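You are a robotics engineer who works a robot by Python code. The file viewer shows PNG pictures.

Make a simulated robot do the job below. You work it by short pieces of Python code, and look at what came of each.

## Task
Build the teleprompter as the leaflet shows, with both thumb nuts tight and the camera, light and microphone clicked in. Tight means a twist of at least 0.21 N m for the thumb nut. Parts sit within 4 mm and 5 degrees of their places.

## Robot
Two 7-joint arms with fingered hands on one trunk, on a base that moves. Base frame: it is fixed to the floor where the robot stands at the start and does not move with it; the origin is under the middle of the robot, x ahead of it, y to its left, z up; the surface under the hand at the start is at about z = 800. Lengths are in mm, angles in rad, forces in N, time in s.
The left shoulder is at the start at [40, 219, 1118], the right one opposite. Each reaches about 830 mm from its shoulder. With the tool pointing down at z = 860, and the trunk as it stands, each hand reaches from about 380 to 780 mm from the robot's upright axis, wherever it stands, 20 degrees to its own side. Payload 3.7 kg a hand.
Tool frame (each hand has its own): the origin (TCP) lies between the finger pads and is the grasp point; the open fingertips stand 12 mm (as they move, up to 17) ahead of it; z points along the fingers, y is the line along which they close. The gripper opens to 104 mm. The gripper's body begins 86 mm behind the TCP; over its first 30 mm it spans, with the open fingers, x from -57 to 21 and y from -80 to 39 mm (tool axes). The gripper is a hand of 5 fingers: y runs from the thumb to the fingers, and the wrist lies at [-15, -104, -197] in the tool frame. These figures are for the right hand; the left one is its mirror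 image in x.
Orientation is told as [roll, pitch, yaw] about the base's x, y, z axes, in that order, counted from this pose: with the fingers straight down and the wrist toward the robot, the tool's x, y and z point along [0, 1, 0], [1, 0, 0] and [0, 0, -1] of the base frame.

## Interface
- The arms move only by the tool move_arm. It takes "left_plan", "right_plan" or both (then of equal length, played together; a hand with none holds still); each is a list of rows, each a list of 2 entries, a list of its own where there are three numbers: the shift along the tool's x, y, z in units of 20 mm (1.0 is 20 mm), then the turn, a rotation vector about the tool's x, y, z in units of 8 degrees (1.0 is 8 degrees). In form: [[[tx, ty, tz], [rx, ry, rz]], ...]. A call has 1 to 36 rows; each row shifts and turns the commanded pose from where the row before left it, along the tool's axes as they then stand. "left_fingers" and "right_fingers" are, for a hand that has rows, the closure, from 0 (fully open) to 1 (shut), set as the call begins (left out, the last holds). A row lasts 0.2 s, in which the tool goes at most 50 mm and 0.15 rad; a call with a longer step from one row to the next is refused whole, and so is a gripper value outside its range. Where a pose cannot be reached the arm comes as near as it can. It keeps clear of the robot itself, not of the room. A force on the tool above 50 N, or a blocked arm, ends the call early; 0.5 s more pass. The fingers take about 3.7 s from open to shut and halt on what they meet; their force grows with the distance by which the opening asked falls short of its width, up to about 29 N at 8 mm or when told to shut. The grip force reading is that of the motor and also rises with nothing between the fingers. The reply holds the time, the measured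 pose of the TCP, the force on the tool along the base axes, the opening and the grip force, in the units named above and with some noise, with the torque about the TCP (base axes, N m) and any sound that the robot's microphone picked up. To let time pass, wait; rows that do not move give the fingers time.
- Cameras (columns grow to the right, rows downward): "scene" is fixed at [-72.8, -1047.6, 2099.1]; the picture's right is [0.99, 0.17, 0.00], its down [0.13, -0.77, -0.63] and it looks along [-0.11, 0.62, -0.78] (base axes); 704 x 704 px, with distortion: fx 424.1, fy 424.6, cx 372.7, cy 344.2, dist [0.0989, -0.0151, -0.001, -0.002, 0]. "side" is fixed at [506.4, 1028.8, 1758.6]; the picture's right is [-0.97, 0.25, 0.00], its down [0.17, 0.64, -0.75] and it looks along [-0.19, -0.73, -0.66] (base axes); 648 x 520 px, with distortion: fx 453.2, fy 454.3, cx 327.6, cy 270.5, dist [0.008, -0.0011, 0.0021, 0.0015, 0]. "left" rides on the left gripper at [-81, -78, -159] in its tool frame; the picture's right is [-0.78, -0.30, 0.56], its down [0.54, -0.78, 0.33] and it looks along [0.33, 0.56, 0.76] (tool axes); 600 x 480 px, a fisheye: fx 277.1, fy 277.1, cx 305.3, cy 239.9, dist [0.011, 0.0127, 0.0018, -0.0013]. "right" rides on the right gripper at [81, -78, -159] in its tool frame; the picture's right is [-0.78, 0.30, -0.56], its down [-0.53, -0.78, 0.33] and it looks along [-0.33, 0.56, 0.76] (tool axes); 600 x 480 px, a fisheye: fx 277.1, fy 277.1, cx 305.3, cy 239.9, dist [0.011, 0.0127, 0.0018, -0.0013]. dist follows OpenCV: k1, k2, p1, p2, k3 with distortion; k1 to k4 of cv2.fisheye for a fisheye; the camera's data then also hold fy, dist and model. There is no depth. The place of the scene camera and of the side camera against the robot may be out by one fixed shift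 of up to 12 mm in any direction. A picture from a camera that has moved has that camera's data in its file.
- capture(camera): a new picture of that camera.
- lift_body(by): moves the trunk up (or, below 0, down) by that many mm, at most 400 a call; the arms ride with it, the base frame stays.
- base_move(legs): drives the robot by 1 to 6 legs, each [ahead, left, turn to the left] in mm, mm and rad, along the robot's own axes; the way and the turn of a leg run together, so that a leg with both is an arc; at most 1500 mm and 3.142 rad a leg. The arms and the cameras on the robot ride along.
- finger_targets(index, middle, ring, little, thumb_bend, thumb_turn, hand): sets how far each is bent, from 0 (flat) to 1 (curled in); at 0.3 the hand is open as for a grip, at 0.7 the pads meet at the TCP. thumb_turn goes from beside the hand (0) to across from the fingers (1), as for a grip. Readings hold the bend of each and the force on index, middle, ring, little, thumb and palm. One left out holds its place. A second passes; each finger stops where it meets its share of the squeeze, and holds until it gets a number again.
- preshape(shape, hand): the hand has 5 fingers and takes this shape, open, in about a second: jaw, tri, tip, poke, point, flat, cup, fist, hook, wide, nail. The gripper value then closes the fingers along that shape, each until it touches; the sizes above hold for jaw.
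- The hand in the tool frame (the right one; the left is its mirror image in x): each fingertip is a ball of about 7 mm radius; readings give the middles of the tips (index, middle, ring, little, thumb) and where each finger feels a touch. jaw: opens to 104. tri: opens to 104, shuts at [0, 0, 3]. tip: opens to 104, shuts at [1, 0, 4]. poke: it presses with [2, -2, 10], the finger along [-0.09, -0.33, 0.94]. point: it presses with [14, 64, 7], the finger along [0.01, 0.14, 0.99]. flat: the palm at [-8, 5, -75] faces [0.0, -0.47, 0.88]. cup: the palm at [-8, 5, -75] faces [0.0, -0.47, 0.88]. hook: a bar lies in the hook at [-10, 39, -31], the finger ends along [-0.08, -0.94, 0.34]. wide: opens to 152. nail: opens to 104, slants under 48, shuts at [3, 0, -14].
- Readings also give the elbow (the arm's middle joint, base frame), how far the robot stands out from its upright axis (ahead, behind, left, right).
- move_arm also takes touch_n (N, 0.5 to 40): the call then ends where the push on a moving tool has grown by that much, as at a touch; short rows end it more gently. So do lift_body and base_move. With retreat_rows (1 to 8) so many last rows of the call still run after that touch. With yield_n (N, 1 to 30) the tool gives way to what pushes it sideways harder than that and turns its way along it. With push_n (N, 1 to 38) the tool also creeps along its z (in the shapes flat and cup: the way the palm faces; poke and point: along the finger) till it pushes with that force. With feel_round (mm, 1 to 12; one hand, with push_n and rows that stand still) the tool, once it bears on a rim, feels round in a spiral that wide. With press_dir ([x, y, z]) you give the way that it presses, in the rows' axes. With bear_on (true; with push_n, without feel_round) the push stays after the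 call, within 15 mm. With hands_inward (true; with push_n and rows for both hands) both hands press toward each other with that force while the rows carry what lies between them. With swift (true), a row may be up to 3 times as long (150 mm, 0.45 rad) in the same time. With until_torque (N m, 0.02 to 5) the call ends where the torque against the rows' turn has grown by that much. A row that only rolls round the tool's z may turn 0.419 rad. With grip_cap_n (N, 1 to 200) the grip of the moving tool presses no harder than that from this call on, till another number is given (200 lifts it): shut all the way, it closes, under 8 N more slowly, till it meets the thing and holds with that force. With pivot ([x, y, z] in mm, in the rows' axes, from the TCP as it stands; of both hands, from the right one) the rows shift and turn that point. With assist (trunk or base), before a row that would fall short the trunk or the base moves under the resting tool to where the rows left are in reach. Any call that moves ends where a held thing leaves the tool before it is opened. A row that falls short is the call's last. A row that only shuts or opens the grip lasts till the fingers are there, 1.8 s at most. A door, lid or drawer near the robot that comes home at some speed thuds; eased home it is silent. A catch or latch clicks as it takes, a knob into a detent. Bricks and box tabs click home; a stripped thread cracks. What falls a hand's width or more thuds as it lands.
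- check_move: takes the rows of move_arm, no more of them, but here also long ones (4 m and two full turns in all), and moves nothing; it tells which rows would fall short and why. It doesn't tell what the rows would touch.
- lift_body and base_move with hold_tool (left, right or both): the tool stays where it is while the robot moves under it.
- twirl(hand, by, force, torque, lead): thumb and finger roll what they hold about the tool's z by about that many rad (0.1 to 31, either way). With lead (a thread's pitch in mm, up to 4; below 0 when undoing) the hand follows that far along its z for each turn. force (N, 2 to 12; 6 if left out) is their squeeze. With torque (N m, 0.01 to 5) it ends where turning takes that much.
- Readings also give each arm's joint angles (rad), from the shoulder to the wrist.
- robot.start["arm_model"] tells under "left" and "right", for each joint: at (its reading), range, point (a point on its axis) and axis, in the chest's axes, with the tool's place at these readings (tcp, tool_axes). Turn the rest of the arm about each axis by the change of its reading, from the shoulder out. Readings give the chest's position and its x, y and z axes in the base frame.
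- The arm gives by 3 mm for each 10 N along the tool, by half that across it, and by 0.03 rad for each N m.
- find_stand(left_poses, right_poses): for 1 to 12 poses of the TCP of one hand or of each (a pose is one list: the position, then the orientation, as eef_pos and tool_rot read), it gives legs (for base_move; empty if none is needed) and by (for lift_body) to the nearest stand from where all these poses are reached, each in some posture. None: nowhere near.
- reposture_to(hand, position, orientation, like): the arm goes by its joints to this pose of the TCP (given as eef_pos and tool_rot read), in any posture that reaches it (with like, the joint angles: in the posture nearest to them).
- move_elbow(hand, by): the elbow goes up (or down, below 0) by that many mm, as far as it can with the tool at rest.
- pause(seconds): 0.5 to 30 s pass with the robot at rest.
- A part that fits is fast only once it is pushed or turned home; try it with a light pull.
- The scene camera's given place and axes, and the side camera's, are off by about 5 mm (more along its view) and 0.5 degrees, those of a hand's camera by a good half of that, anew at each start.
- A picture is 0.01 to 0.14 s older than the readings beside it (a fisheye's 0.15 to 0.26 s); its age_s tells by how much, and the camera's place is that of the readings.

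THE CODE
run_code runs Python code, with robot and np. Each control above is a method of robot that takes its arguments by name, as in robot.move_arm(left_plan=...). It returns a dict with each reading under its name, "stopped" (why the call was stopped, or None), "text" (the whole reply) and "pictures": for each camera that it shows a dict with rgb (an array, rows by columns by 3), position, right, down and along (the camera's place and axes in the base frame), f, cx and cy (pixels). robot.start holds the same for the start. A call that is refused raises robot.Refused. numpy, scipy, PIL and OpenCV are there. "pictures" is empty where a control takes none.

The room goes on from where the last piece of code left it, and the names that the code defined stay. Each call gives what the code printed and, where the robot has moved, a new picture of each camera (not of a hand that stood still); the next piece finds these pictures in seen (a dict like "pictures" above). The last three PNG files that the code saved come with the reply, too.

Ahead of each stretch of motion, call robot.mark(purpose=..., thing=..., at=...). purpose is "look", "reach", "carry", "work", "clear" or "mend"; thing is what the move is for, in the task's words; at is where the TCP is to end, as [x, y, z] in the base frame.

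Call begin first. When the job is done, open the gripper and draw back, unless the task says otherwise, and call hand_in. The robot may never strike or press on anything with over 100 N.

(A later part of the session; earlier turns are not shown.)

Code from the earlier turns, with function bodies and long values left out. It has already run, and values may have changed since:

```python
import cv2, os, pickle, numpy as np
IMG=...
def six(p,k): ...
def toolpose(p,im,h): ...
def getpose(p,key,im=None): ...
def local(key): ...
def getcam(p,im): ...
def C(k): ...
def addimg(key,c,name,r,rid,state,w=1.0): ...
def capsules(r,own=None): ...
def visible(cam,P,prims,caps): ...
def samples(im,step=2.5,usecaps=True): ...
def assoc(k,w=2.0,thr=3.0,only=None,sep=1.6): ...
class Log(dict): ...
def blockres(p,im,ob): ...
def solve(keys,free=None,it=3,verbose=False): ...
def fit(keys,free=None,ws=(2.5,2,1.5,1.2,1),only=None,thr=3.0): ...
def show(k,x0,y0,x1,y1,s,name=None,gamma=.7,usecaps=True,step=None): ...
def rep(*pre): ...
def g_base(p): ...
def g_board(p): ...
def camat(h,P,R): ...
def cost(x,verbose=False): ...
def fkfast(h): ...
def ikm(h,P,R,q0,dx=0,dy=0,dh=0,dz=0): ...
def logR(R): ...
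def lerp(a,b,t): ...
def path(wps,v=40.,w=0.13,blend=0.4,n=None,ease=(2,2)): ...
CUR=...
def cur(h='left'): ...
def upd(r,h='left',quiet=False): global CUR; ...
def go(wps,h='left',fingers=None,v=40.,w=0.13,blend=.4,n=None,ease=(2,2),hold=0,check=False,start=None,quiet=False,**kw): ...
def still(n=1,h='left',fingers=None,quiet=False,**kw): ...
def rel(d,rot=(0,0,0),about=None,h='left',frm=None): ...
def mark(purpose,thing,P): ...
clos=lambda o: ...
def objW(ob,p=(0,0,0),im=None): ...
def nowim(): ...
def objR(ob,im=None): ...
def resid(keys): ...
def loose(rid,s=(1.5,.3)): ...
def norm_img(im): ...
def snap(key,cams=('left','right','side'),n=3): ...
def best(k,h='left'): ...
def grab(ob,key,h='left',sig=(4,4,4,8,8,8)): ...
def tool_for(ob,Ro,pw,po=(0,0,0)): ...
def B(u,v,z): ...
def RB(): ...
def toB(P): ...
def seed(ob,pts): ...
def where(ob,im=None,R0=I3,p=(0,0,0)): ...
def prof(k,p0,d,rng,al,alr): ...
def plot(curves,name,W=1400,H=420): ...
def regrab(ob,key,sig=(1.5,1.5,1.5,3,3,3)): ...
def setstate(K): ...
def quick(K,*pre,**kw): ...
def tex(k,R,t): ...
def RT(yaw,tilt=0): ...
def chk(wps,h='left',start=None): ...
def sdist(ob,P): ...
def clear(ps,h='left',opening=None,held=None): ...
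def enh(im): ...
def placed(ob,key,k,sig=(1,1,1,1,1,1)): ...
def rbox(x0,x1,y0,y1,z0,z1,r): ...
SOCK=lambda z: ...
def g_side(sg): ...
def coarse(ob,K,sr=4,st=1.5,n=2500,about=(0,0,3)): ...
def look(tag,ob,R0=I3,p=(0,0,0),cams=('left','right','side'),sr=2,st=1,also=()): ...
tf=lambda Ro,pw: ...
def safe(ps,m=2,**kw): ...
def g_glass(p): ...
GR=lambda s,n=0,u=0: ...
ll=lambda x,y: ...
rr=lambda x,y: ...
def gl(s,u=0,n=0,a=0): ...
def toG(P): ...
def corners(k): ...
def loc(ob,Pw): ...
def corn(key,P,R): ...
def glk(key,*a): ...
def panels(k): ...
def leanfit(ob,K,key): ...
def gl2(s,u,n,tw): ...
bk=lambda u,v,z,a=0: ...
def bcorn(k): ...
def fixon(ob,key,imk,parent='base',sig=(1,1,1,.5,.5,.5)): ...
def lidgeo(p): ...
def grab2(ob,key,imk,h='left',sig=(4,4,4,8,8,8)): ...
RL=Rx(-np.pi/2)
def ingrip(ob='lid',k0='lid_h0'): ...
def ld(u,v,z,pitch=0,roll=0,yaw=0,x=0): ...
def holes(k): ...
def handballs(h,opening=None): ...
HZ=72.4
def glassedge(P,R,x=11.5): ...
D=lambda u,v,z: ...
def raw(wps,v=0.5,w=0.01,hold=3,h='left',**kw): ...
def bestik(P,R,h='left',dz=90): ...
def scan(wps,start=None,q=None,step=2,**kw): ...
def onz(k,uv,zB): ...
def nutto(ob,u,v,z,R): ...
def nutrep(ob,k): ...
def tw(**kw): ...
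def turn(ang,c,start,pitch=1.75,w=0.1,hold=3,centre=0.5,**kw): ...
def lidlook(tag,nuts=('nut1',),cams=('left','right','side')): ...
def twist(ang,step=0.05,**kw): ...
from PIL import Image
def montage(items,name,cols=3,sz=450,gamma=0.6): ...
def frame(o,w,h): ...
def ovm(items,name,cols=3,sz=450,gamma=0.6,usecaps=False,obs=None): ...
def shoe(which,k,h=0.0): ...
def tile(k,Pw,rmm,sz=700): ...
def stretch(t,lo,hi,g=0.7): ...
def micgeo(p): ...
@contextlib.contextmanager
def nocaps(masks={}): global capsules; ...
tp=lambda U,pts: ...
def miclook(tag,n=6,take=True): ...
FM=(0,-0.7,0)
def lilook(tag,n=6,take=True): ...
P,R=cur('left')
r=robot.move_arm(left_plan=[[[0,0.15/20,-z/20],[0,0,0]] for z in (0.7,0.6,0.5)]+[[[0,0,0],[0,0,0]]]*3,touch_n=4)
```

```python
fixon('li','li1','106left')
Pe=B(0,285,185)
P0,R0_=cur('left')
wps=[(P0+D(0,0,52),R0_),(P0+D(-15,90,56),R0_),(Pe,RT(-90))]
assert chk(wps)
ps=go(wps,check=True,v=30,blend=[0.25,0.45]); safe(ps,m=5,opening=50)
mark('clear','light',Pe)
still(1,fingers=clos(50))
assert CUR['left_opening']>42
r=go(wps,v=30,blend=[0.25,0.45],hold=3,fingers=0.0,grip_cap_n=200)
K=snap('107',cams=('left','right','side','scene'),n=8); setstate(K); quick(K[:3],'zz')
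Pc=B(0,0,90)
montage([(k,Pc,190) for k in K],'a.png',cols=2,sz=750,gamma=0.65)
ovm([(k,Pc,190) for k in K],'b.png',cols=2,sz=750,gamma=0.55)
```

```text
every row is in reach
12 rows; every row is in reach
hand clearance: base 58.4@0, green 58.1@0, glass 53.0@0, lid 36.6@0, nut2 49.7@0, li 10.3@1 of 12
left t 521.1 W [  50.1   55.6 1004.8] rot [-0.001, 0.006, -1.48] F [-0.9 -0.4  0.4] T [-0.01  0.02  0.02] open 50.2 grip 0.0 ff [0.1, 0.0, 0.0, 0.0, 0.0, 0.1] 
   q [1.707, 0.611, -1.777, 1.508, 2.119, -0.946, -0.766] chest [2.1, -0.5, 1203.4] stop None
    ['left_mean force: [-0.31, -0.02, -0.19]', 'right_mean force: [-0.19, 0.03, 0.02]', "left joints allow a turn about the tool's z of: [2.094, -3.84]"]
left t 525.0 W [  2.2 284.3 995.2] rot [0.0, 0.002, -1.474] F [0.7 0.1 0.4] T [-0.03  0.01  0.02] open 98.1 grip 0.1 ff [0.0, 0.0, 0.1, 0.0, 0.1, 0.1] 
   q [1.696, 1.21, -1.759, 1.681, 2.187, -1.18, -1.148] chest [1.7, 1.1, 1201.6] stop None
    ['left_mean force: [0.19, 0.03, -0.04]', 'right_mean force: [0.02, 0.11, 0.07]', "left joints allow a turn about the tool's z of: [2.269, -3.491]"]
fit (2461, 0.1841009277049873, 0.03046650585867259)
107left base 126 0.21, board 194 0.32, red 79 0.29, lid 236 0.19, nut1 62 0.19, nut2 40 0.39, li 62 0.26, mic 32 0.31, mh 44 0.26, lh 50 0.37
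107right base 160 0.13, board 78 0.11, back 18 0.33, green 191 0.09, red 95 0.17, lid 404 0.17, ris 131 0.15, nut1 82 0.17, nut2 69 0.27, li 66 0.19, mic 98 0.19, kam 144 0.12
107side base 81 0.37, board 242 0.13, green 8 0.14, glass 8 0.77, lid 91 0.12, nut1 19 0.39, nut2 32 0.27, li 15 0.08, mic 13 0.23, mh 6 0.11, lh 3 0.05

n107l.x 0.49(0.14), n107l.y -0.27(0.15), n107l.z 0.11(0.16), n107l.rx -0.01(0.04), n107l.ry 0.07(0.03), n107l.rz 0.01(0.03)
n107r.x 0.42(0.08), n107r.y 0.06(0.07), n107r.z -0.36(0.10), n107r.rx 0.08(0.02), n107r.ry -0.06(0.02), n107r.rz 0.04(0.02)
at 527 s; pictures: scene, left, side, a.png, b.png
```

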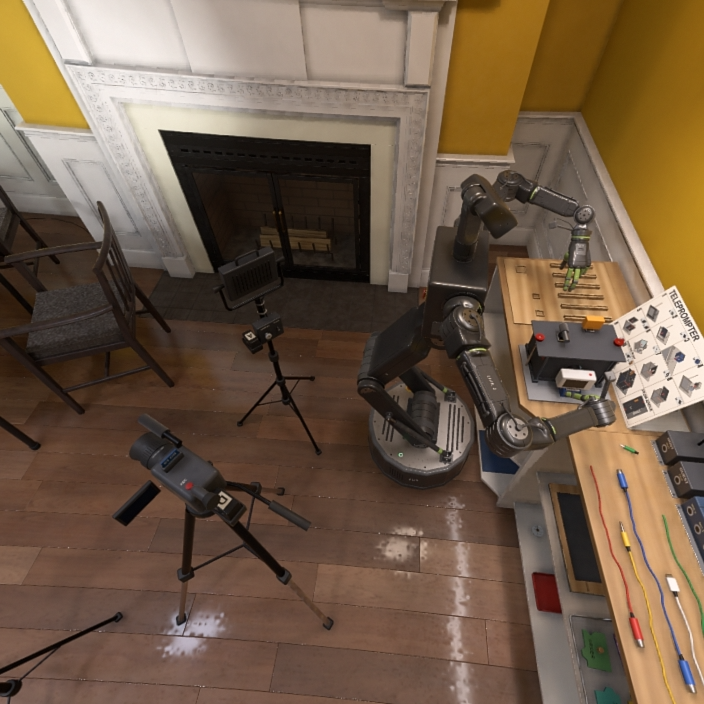

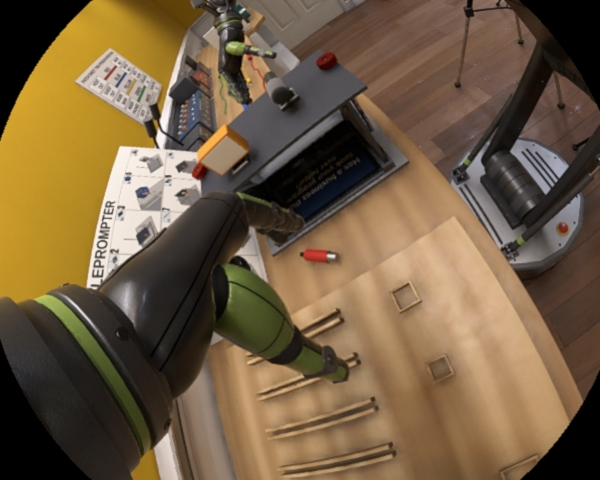

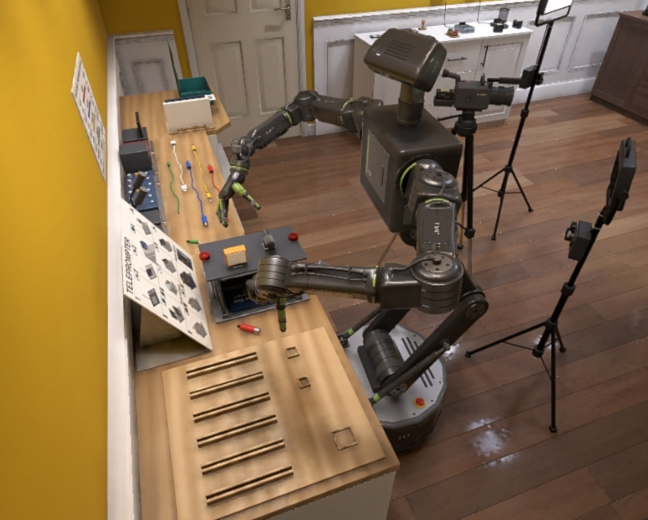

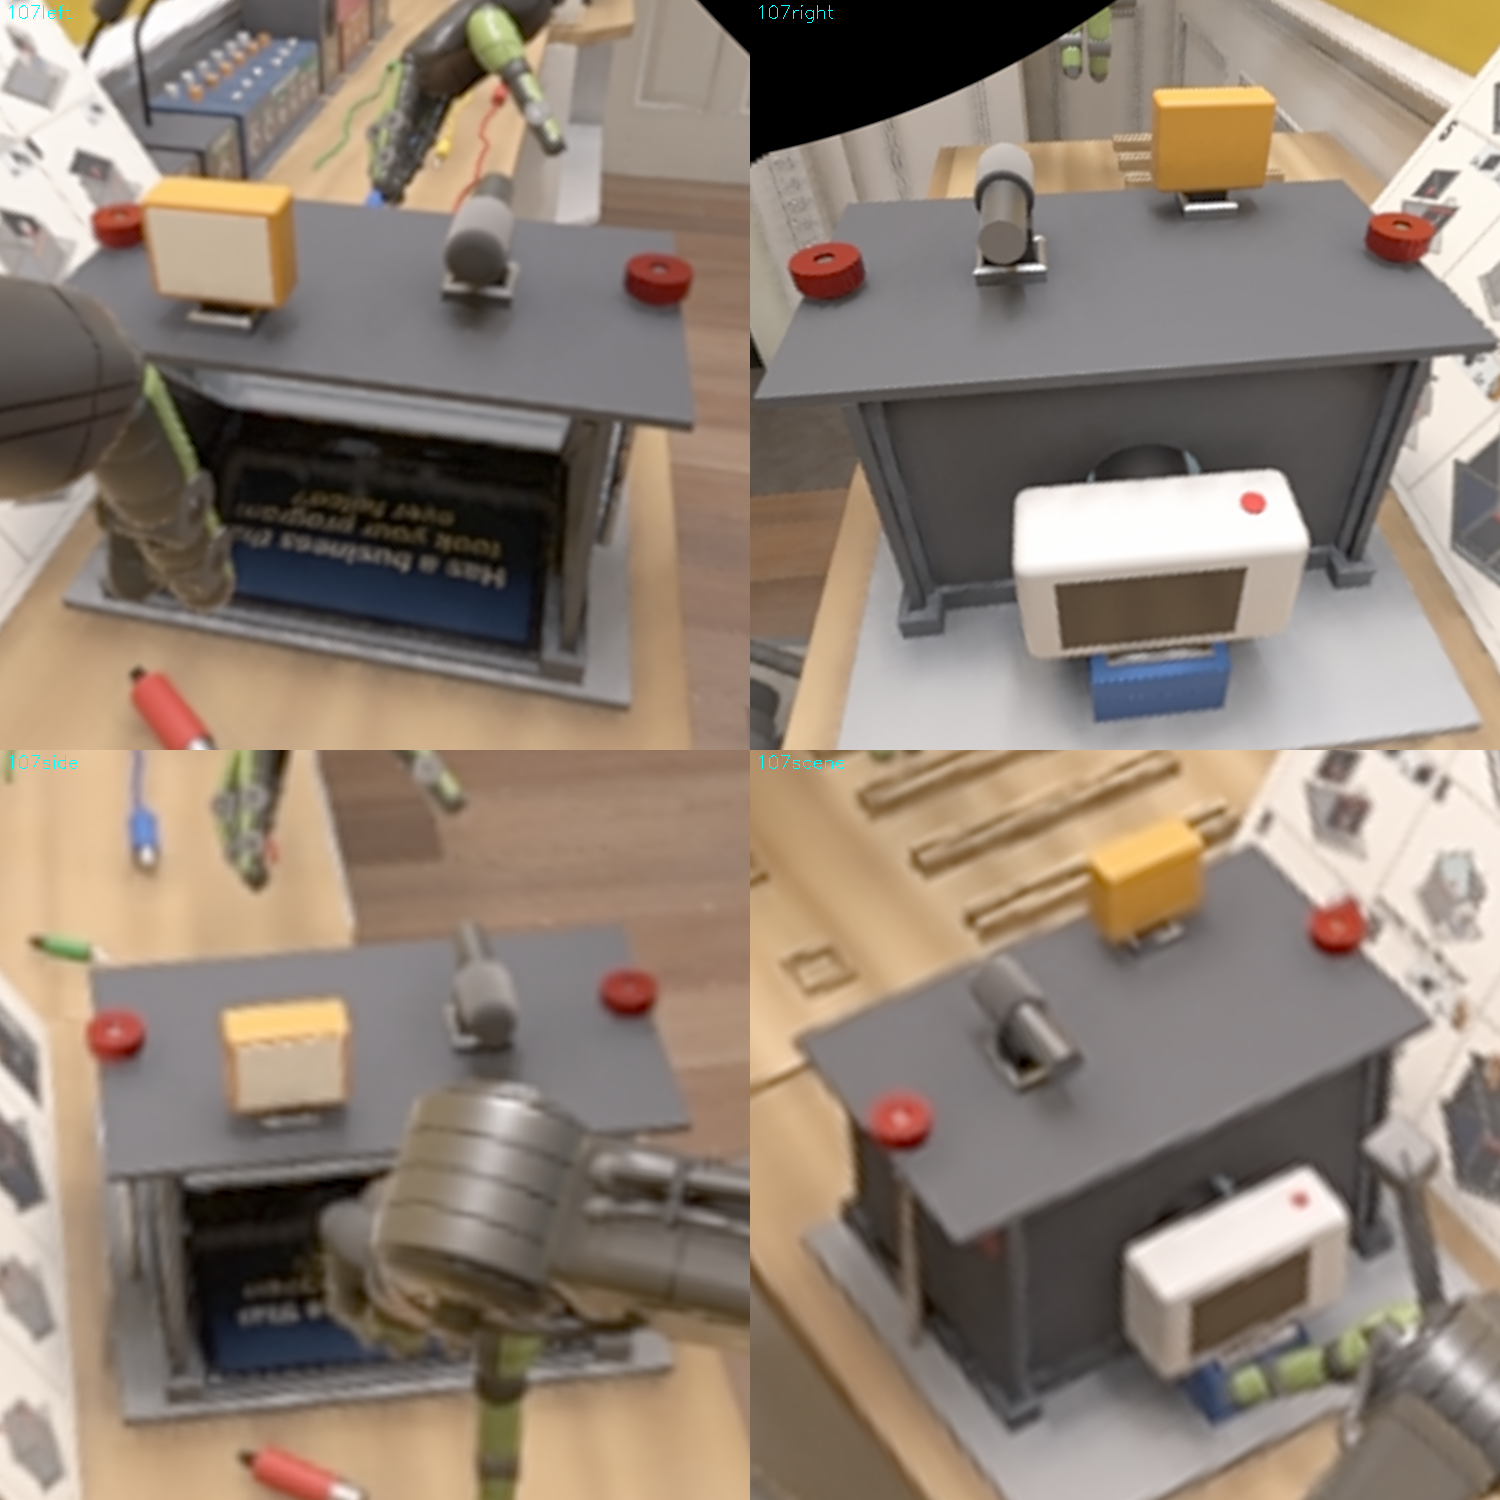

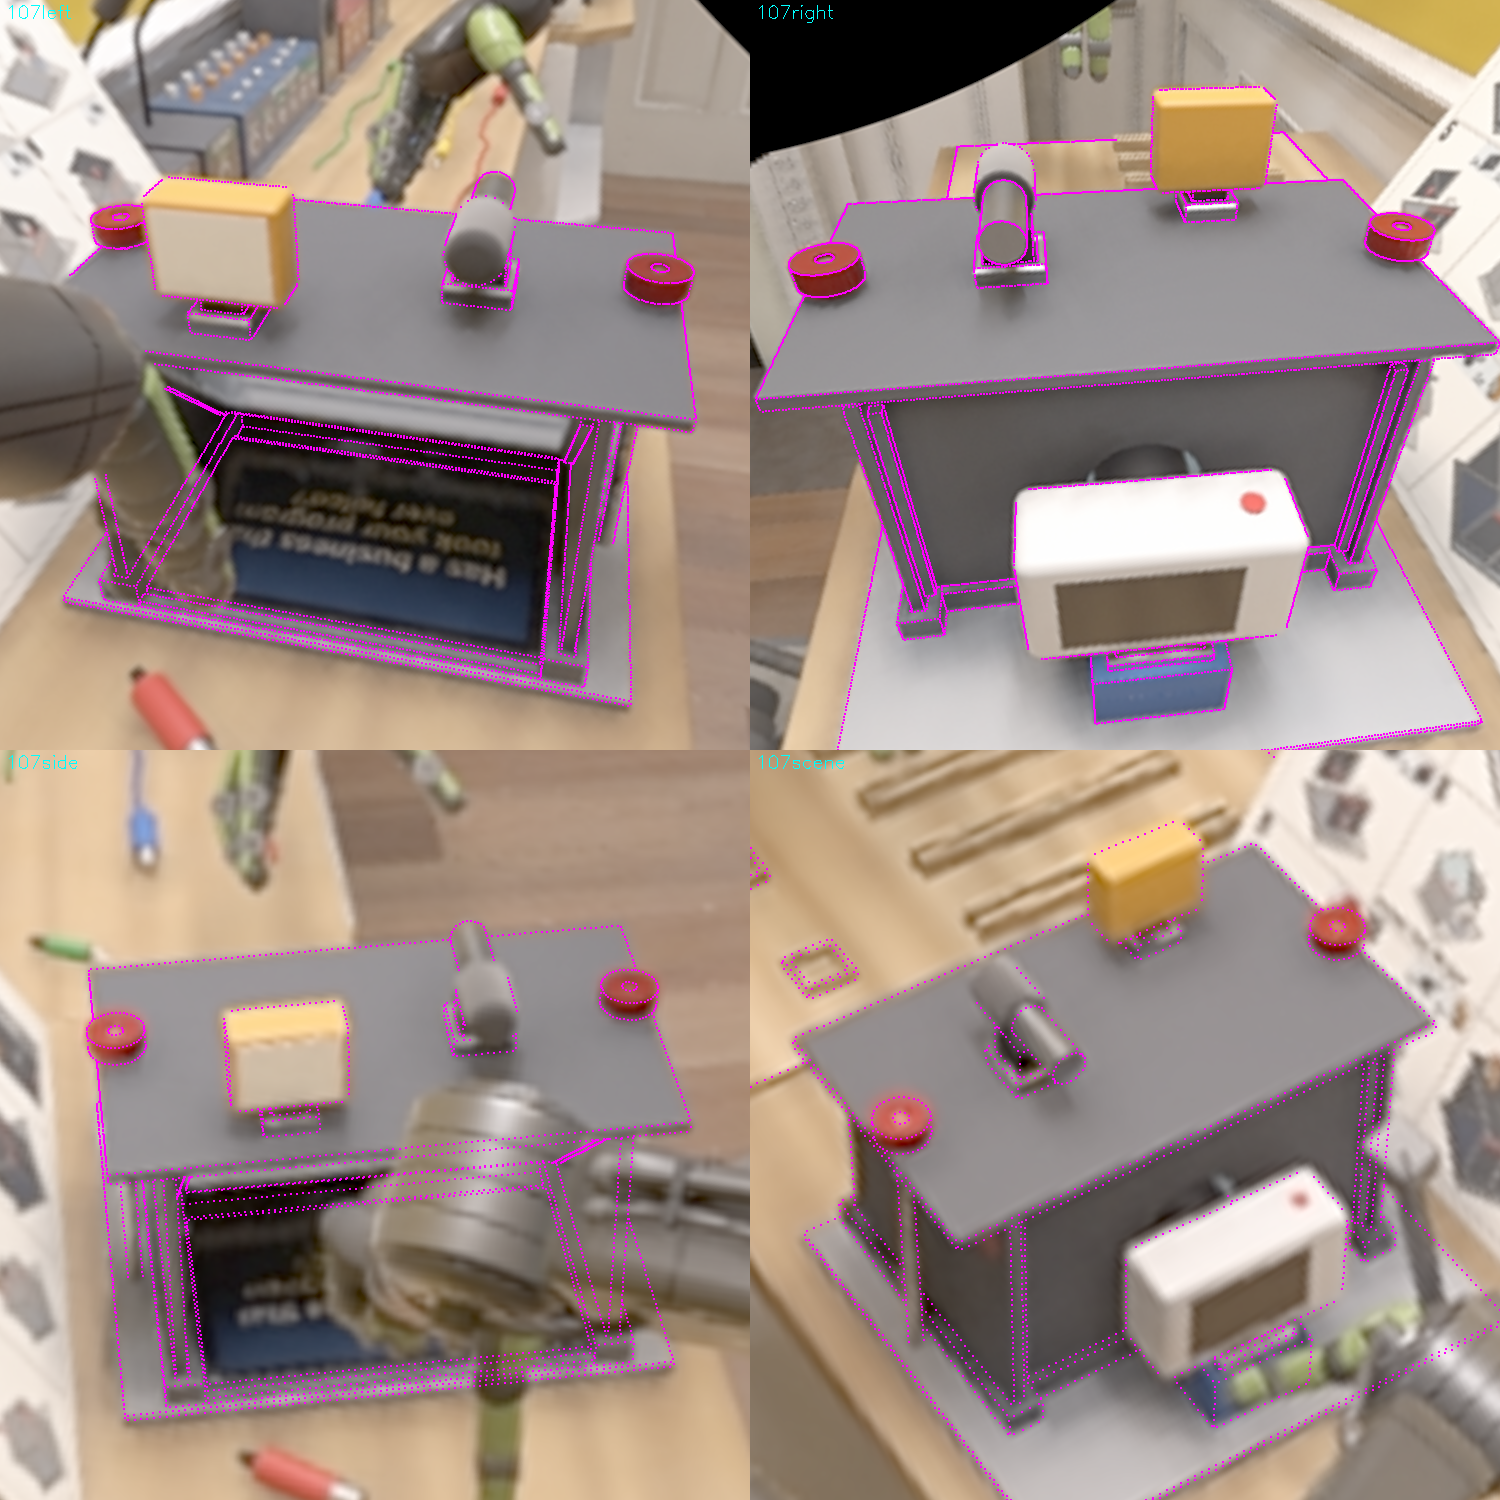

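```python
regrab('mic','mic_107',sig=(1,1,1,2,2,2)); regrab('li','li_107',sig=(1,1,1,2,2,2)); setstate(K)
KK=K[:3]+['106left','102left']
for k in KK: IMG[k]['state']['mic']='mic_107'
fit(KK,free=lambda k:k.startswith(('mic_107.','li_107.')),only=['mic','li'],ws=(2,1.5,1,1))
where('mic',K[0],p=FM); where('li',K[0]); 
for ob in ('kam','ris','nut1','nut2'): where(ob,K[0])
where('lid',K[0],RL,(0,3,HZ))
print('right hand:'); clear([cur('right')],h='right'); print(toB(cur('right')[0]),CUR['right_opening'],CUR['left_opening'])
for c,n in (('side','a.png'),('scene','b.png')):
    a=np.clip(IMG['0'+c]['rgb'],0,255).astype(np.uint8); b=np.clip(IMG['107'+c]['rgb'],0,255).astype(np.uint8)
    sl=(slice(30,520),slice(60,420)) if c=='side' else (slice(230,704),slice(420,704))
    Image.fromarray(np.hstack([a[sl],b[sl]])).resize((int(2*a[sl].shape[1]*2.2),int(a[sl].shape[0]*2.2)),Image.LANCZOS).save(n)
```

```text
fit (480, 0.19156754920543823, 0.20335195032384332)
mic at B [-51.41   9.17 150.48] rot [ 0.34  1.92 -0.23]
li at B [ 49.34  58.22 150.7 ] rot [-0.89  0.65 -0.95]
kam at B [  -0.47 -102.31   35.51] rot [-0.14 -0.01 -1.07]
ris at B [  -0.35 -102.29    0.  ] rot [  0.     0.   178.98]
nut1 at B [-126.67   -0.03  150.15] rot [   0.37   -0.09 -130.04]
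nut2 at B [127.03  -0.18 149.39] rot [-0.04 -0.01 -0.  ]
lid at B [ -0.48   0.63 144.06] rot [0.14 0.12 0.  ]
right hand:
hand clearance:  of 1
[ -15.705 -212.48   124.127] 103.6 98.1
at 527 s; pictures: a.png, b.png
```

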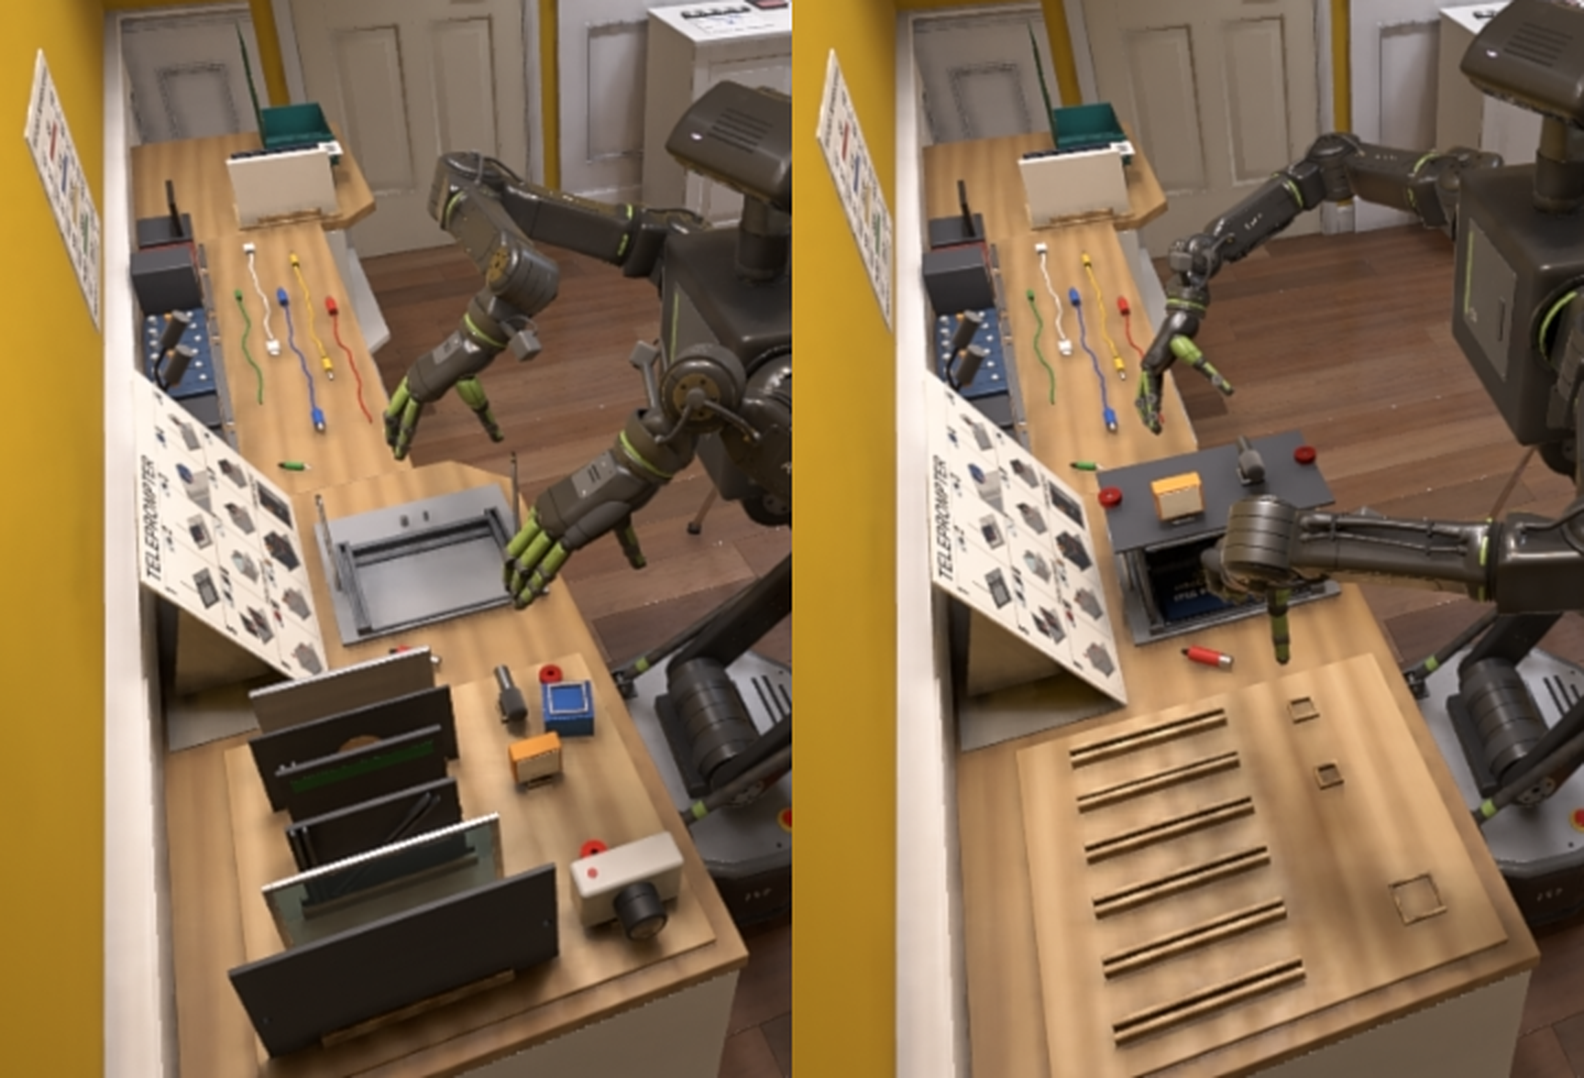

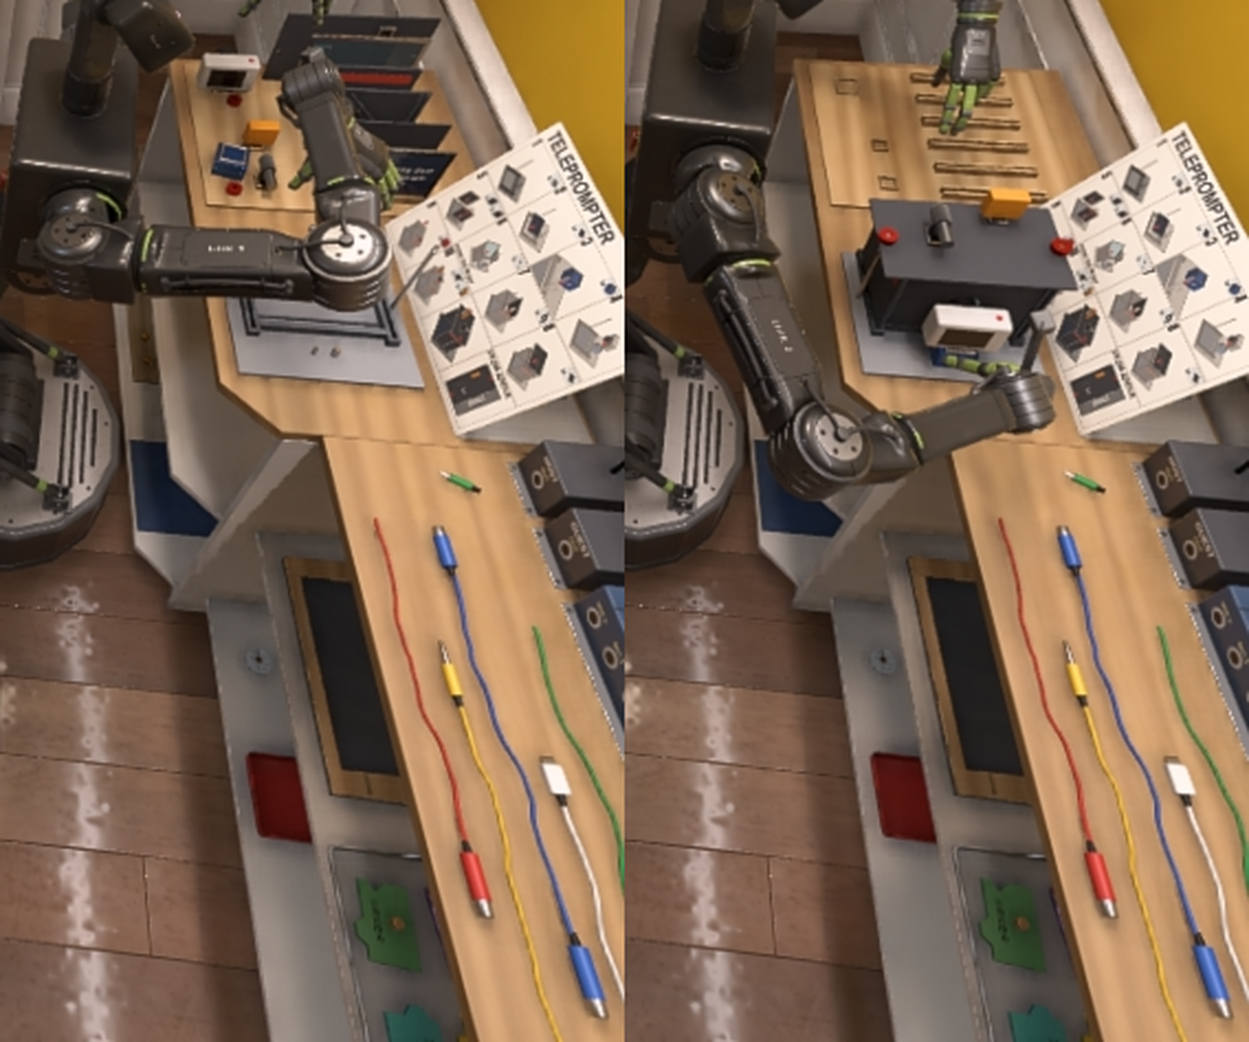

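Request:
hand_in()

```text
Handed in.
```

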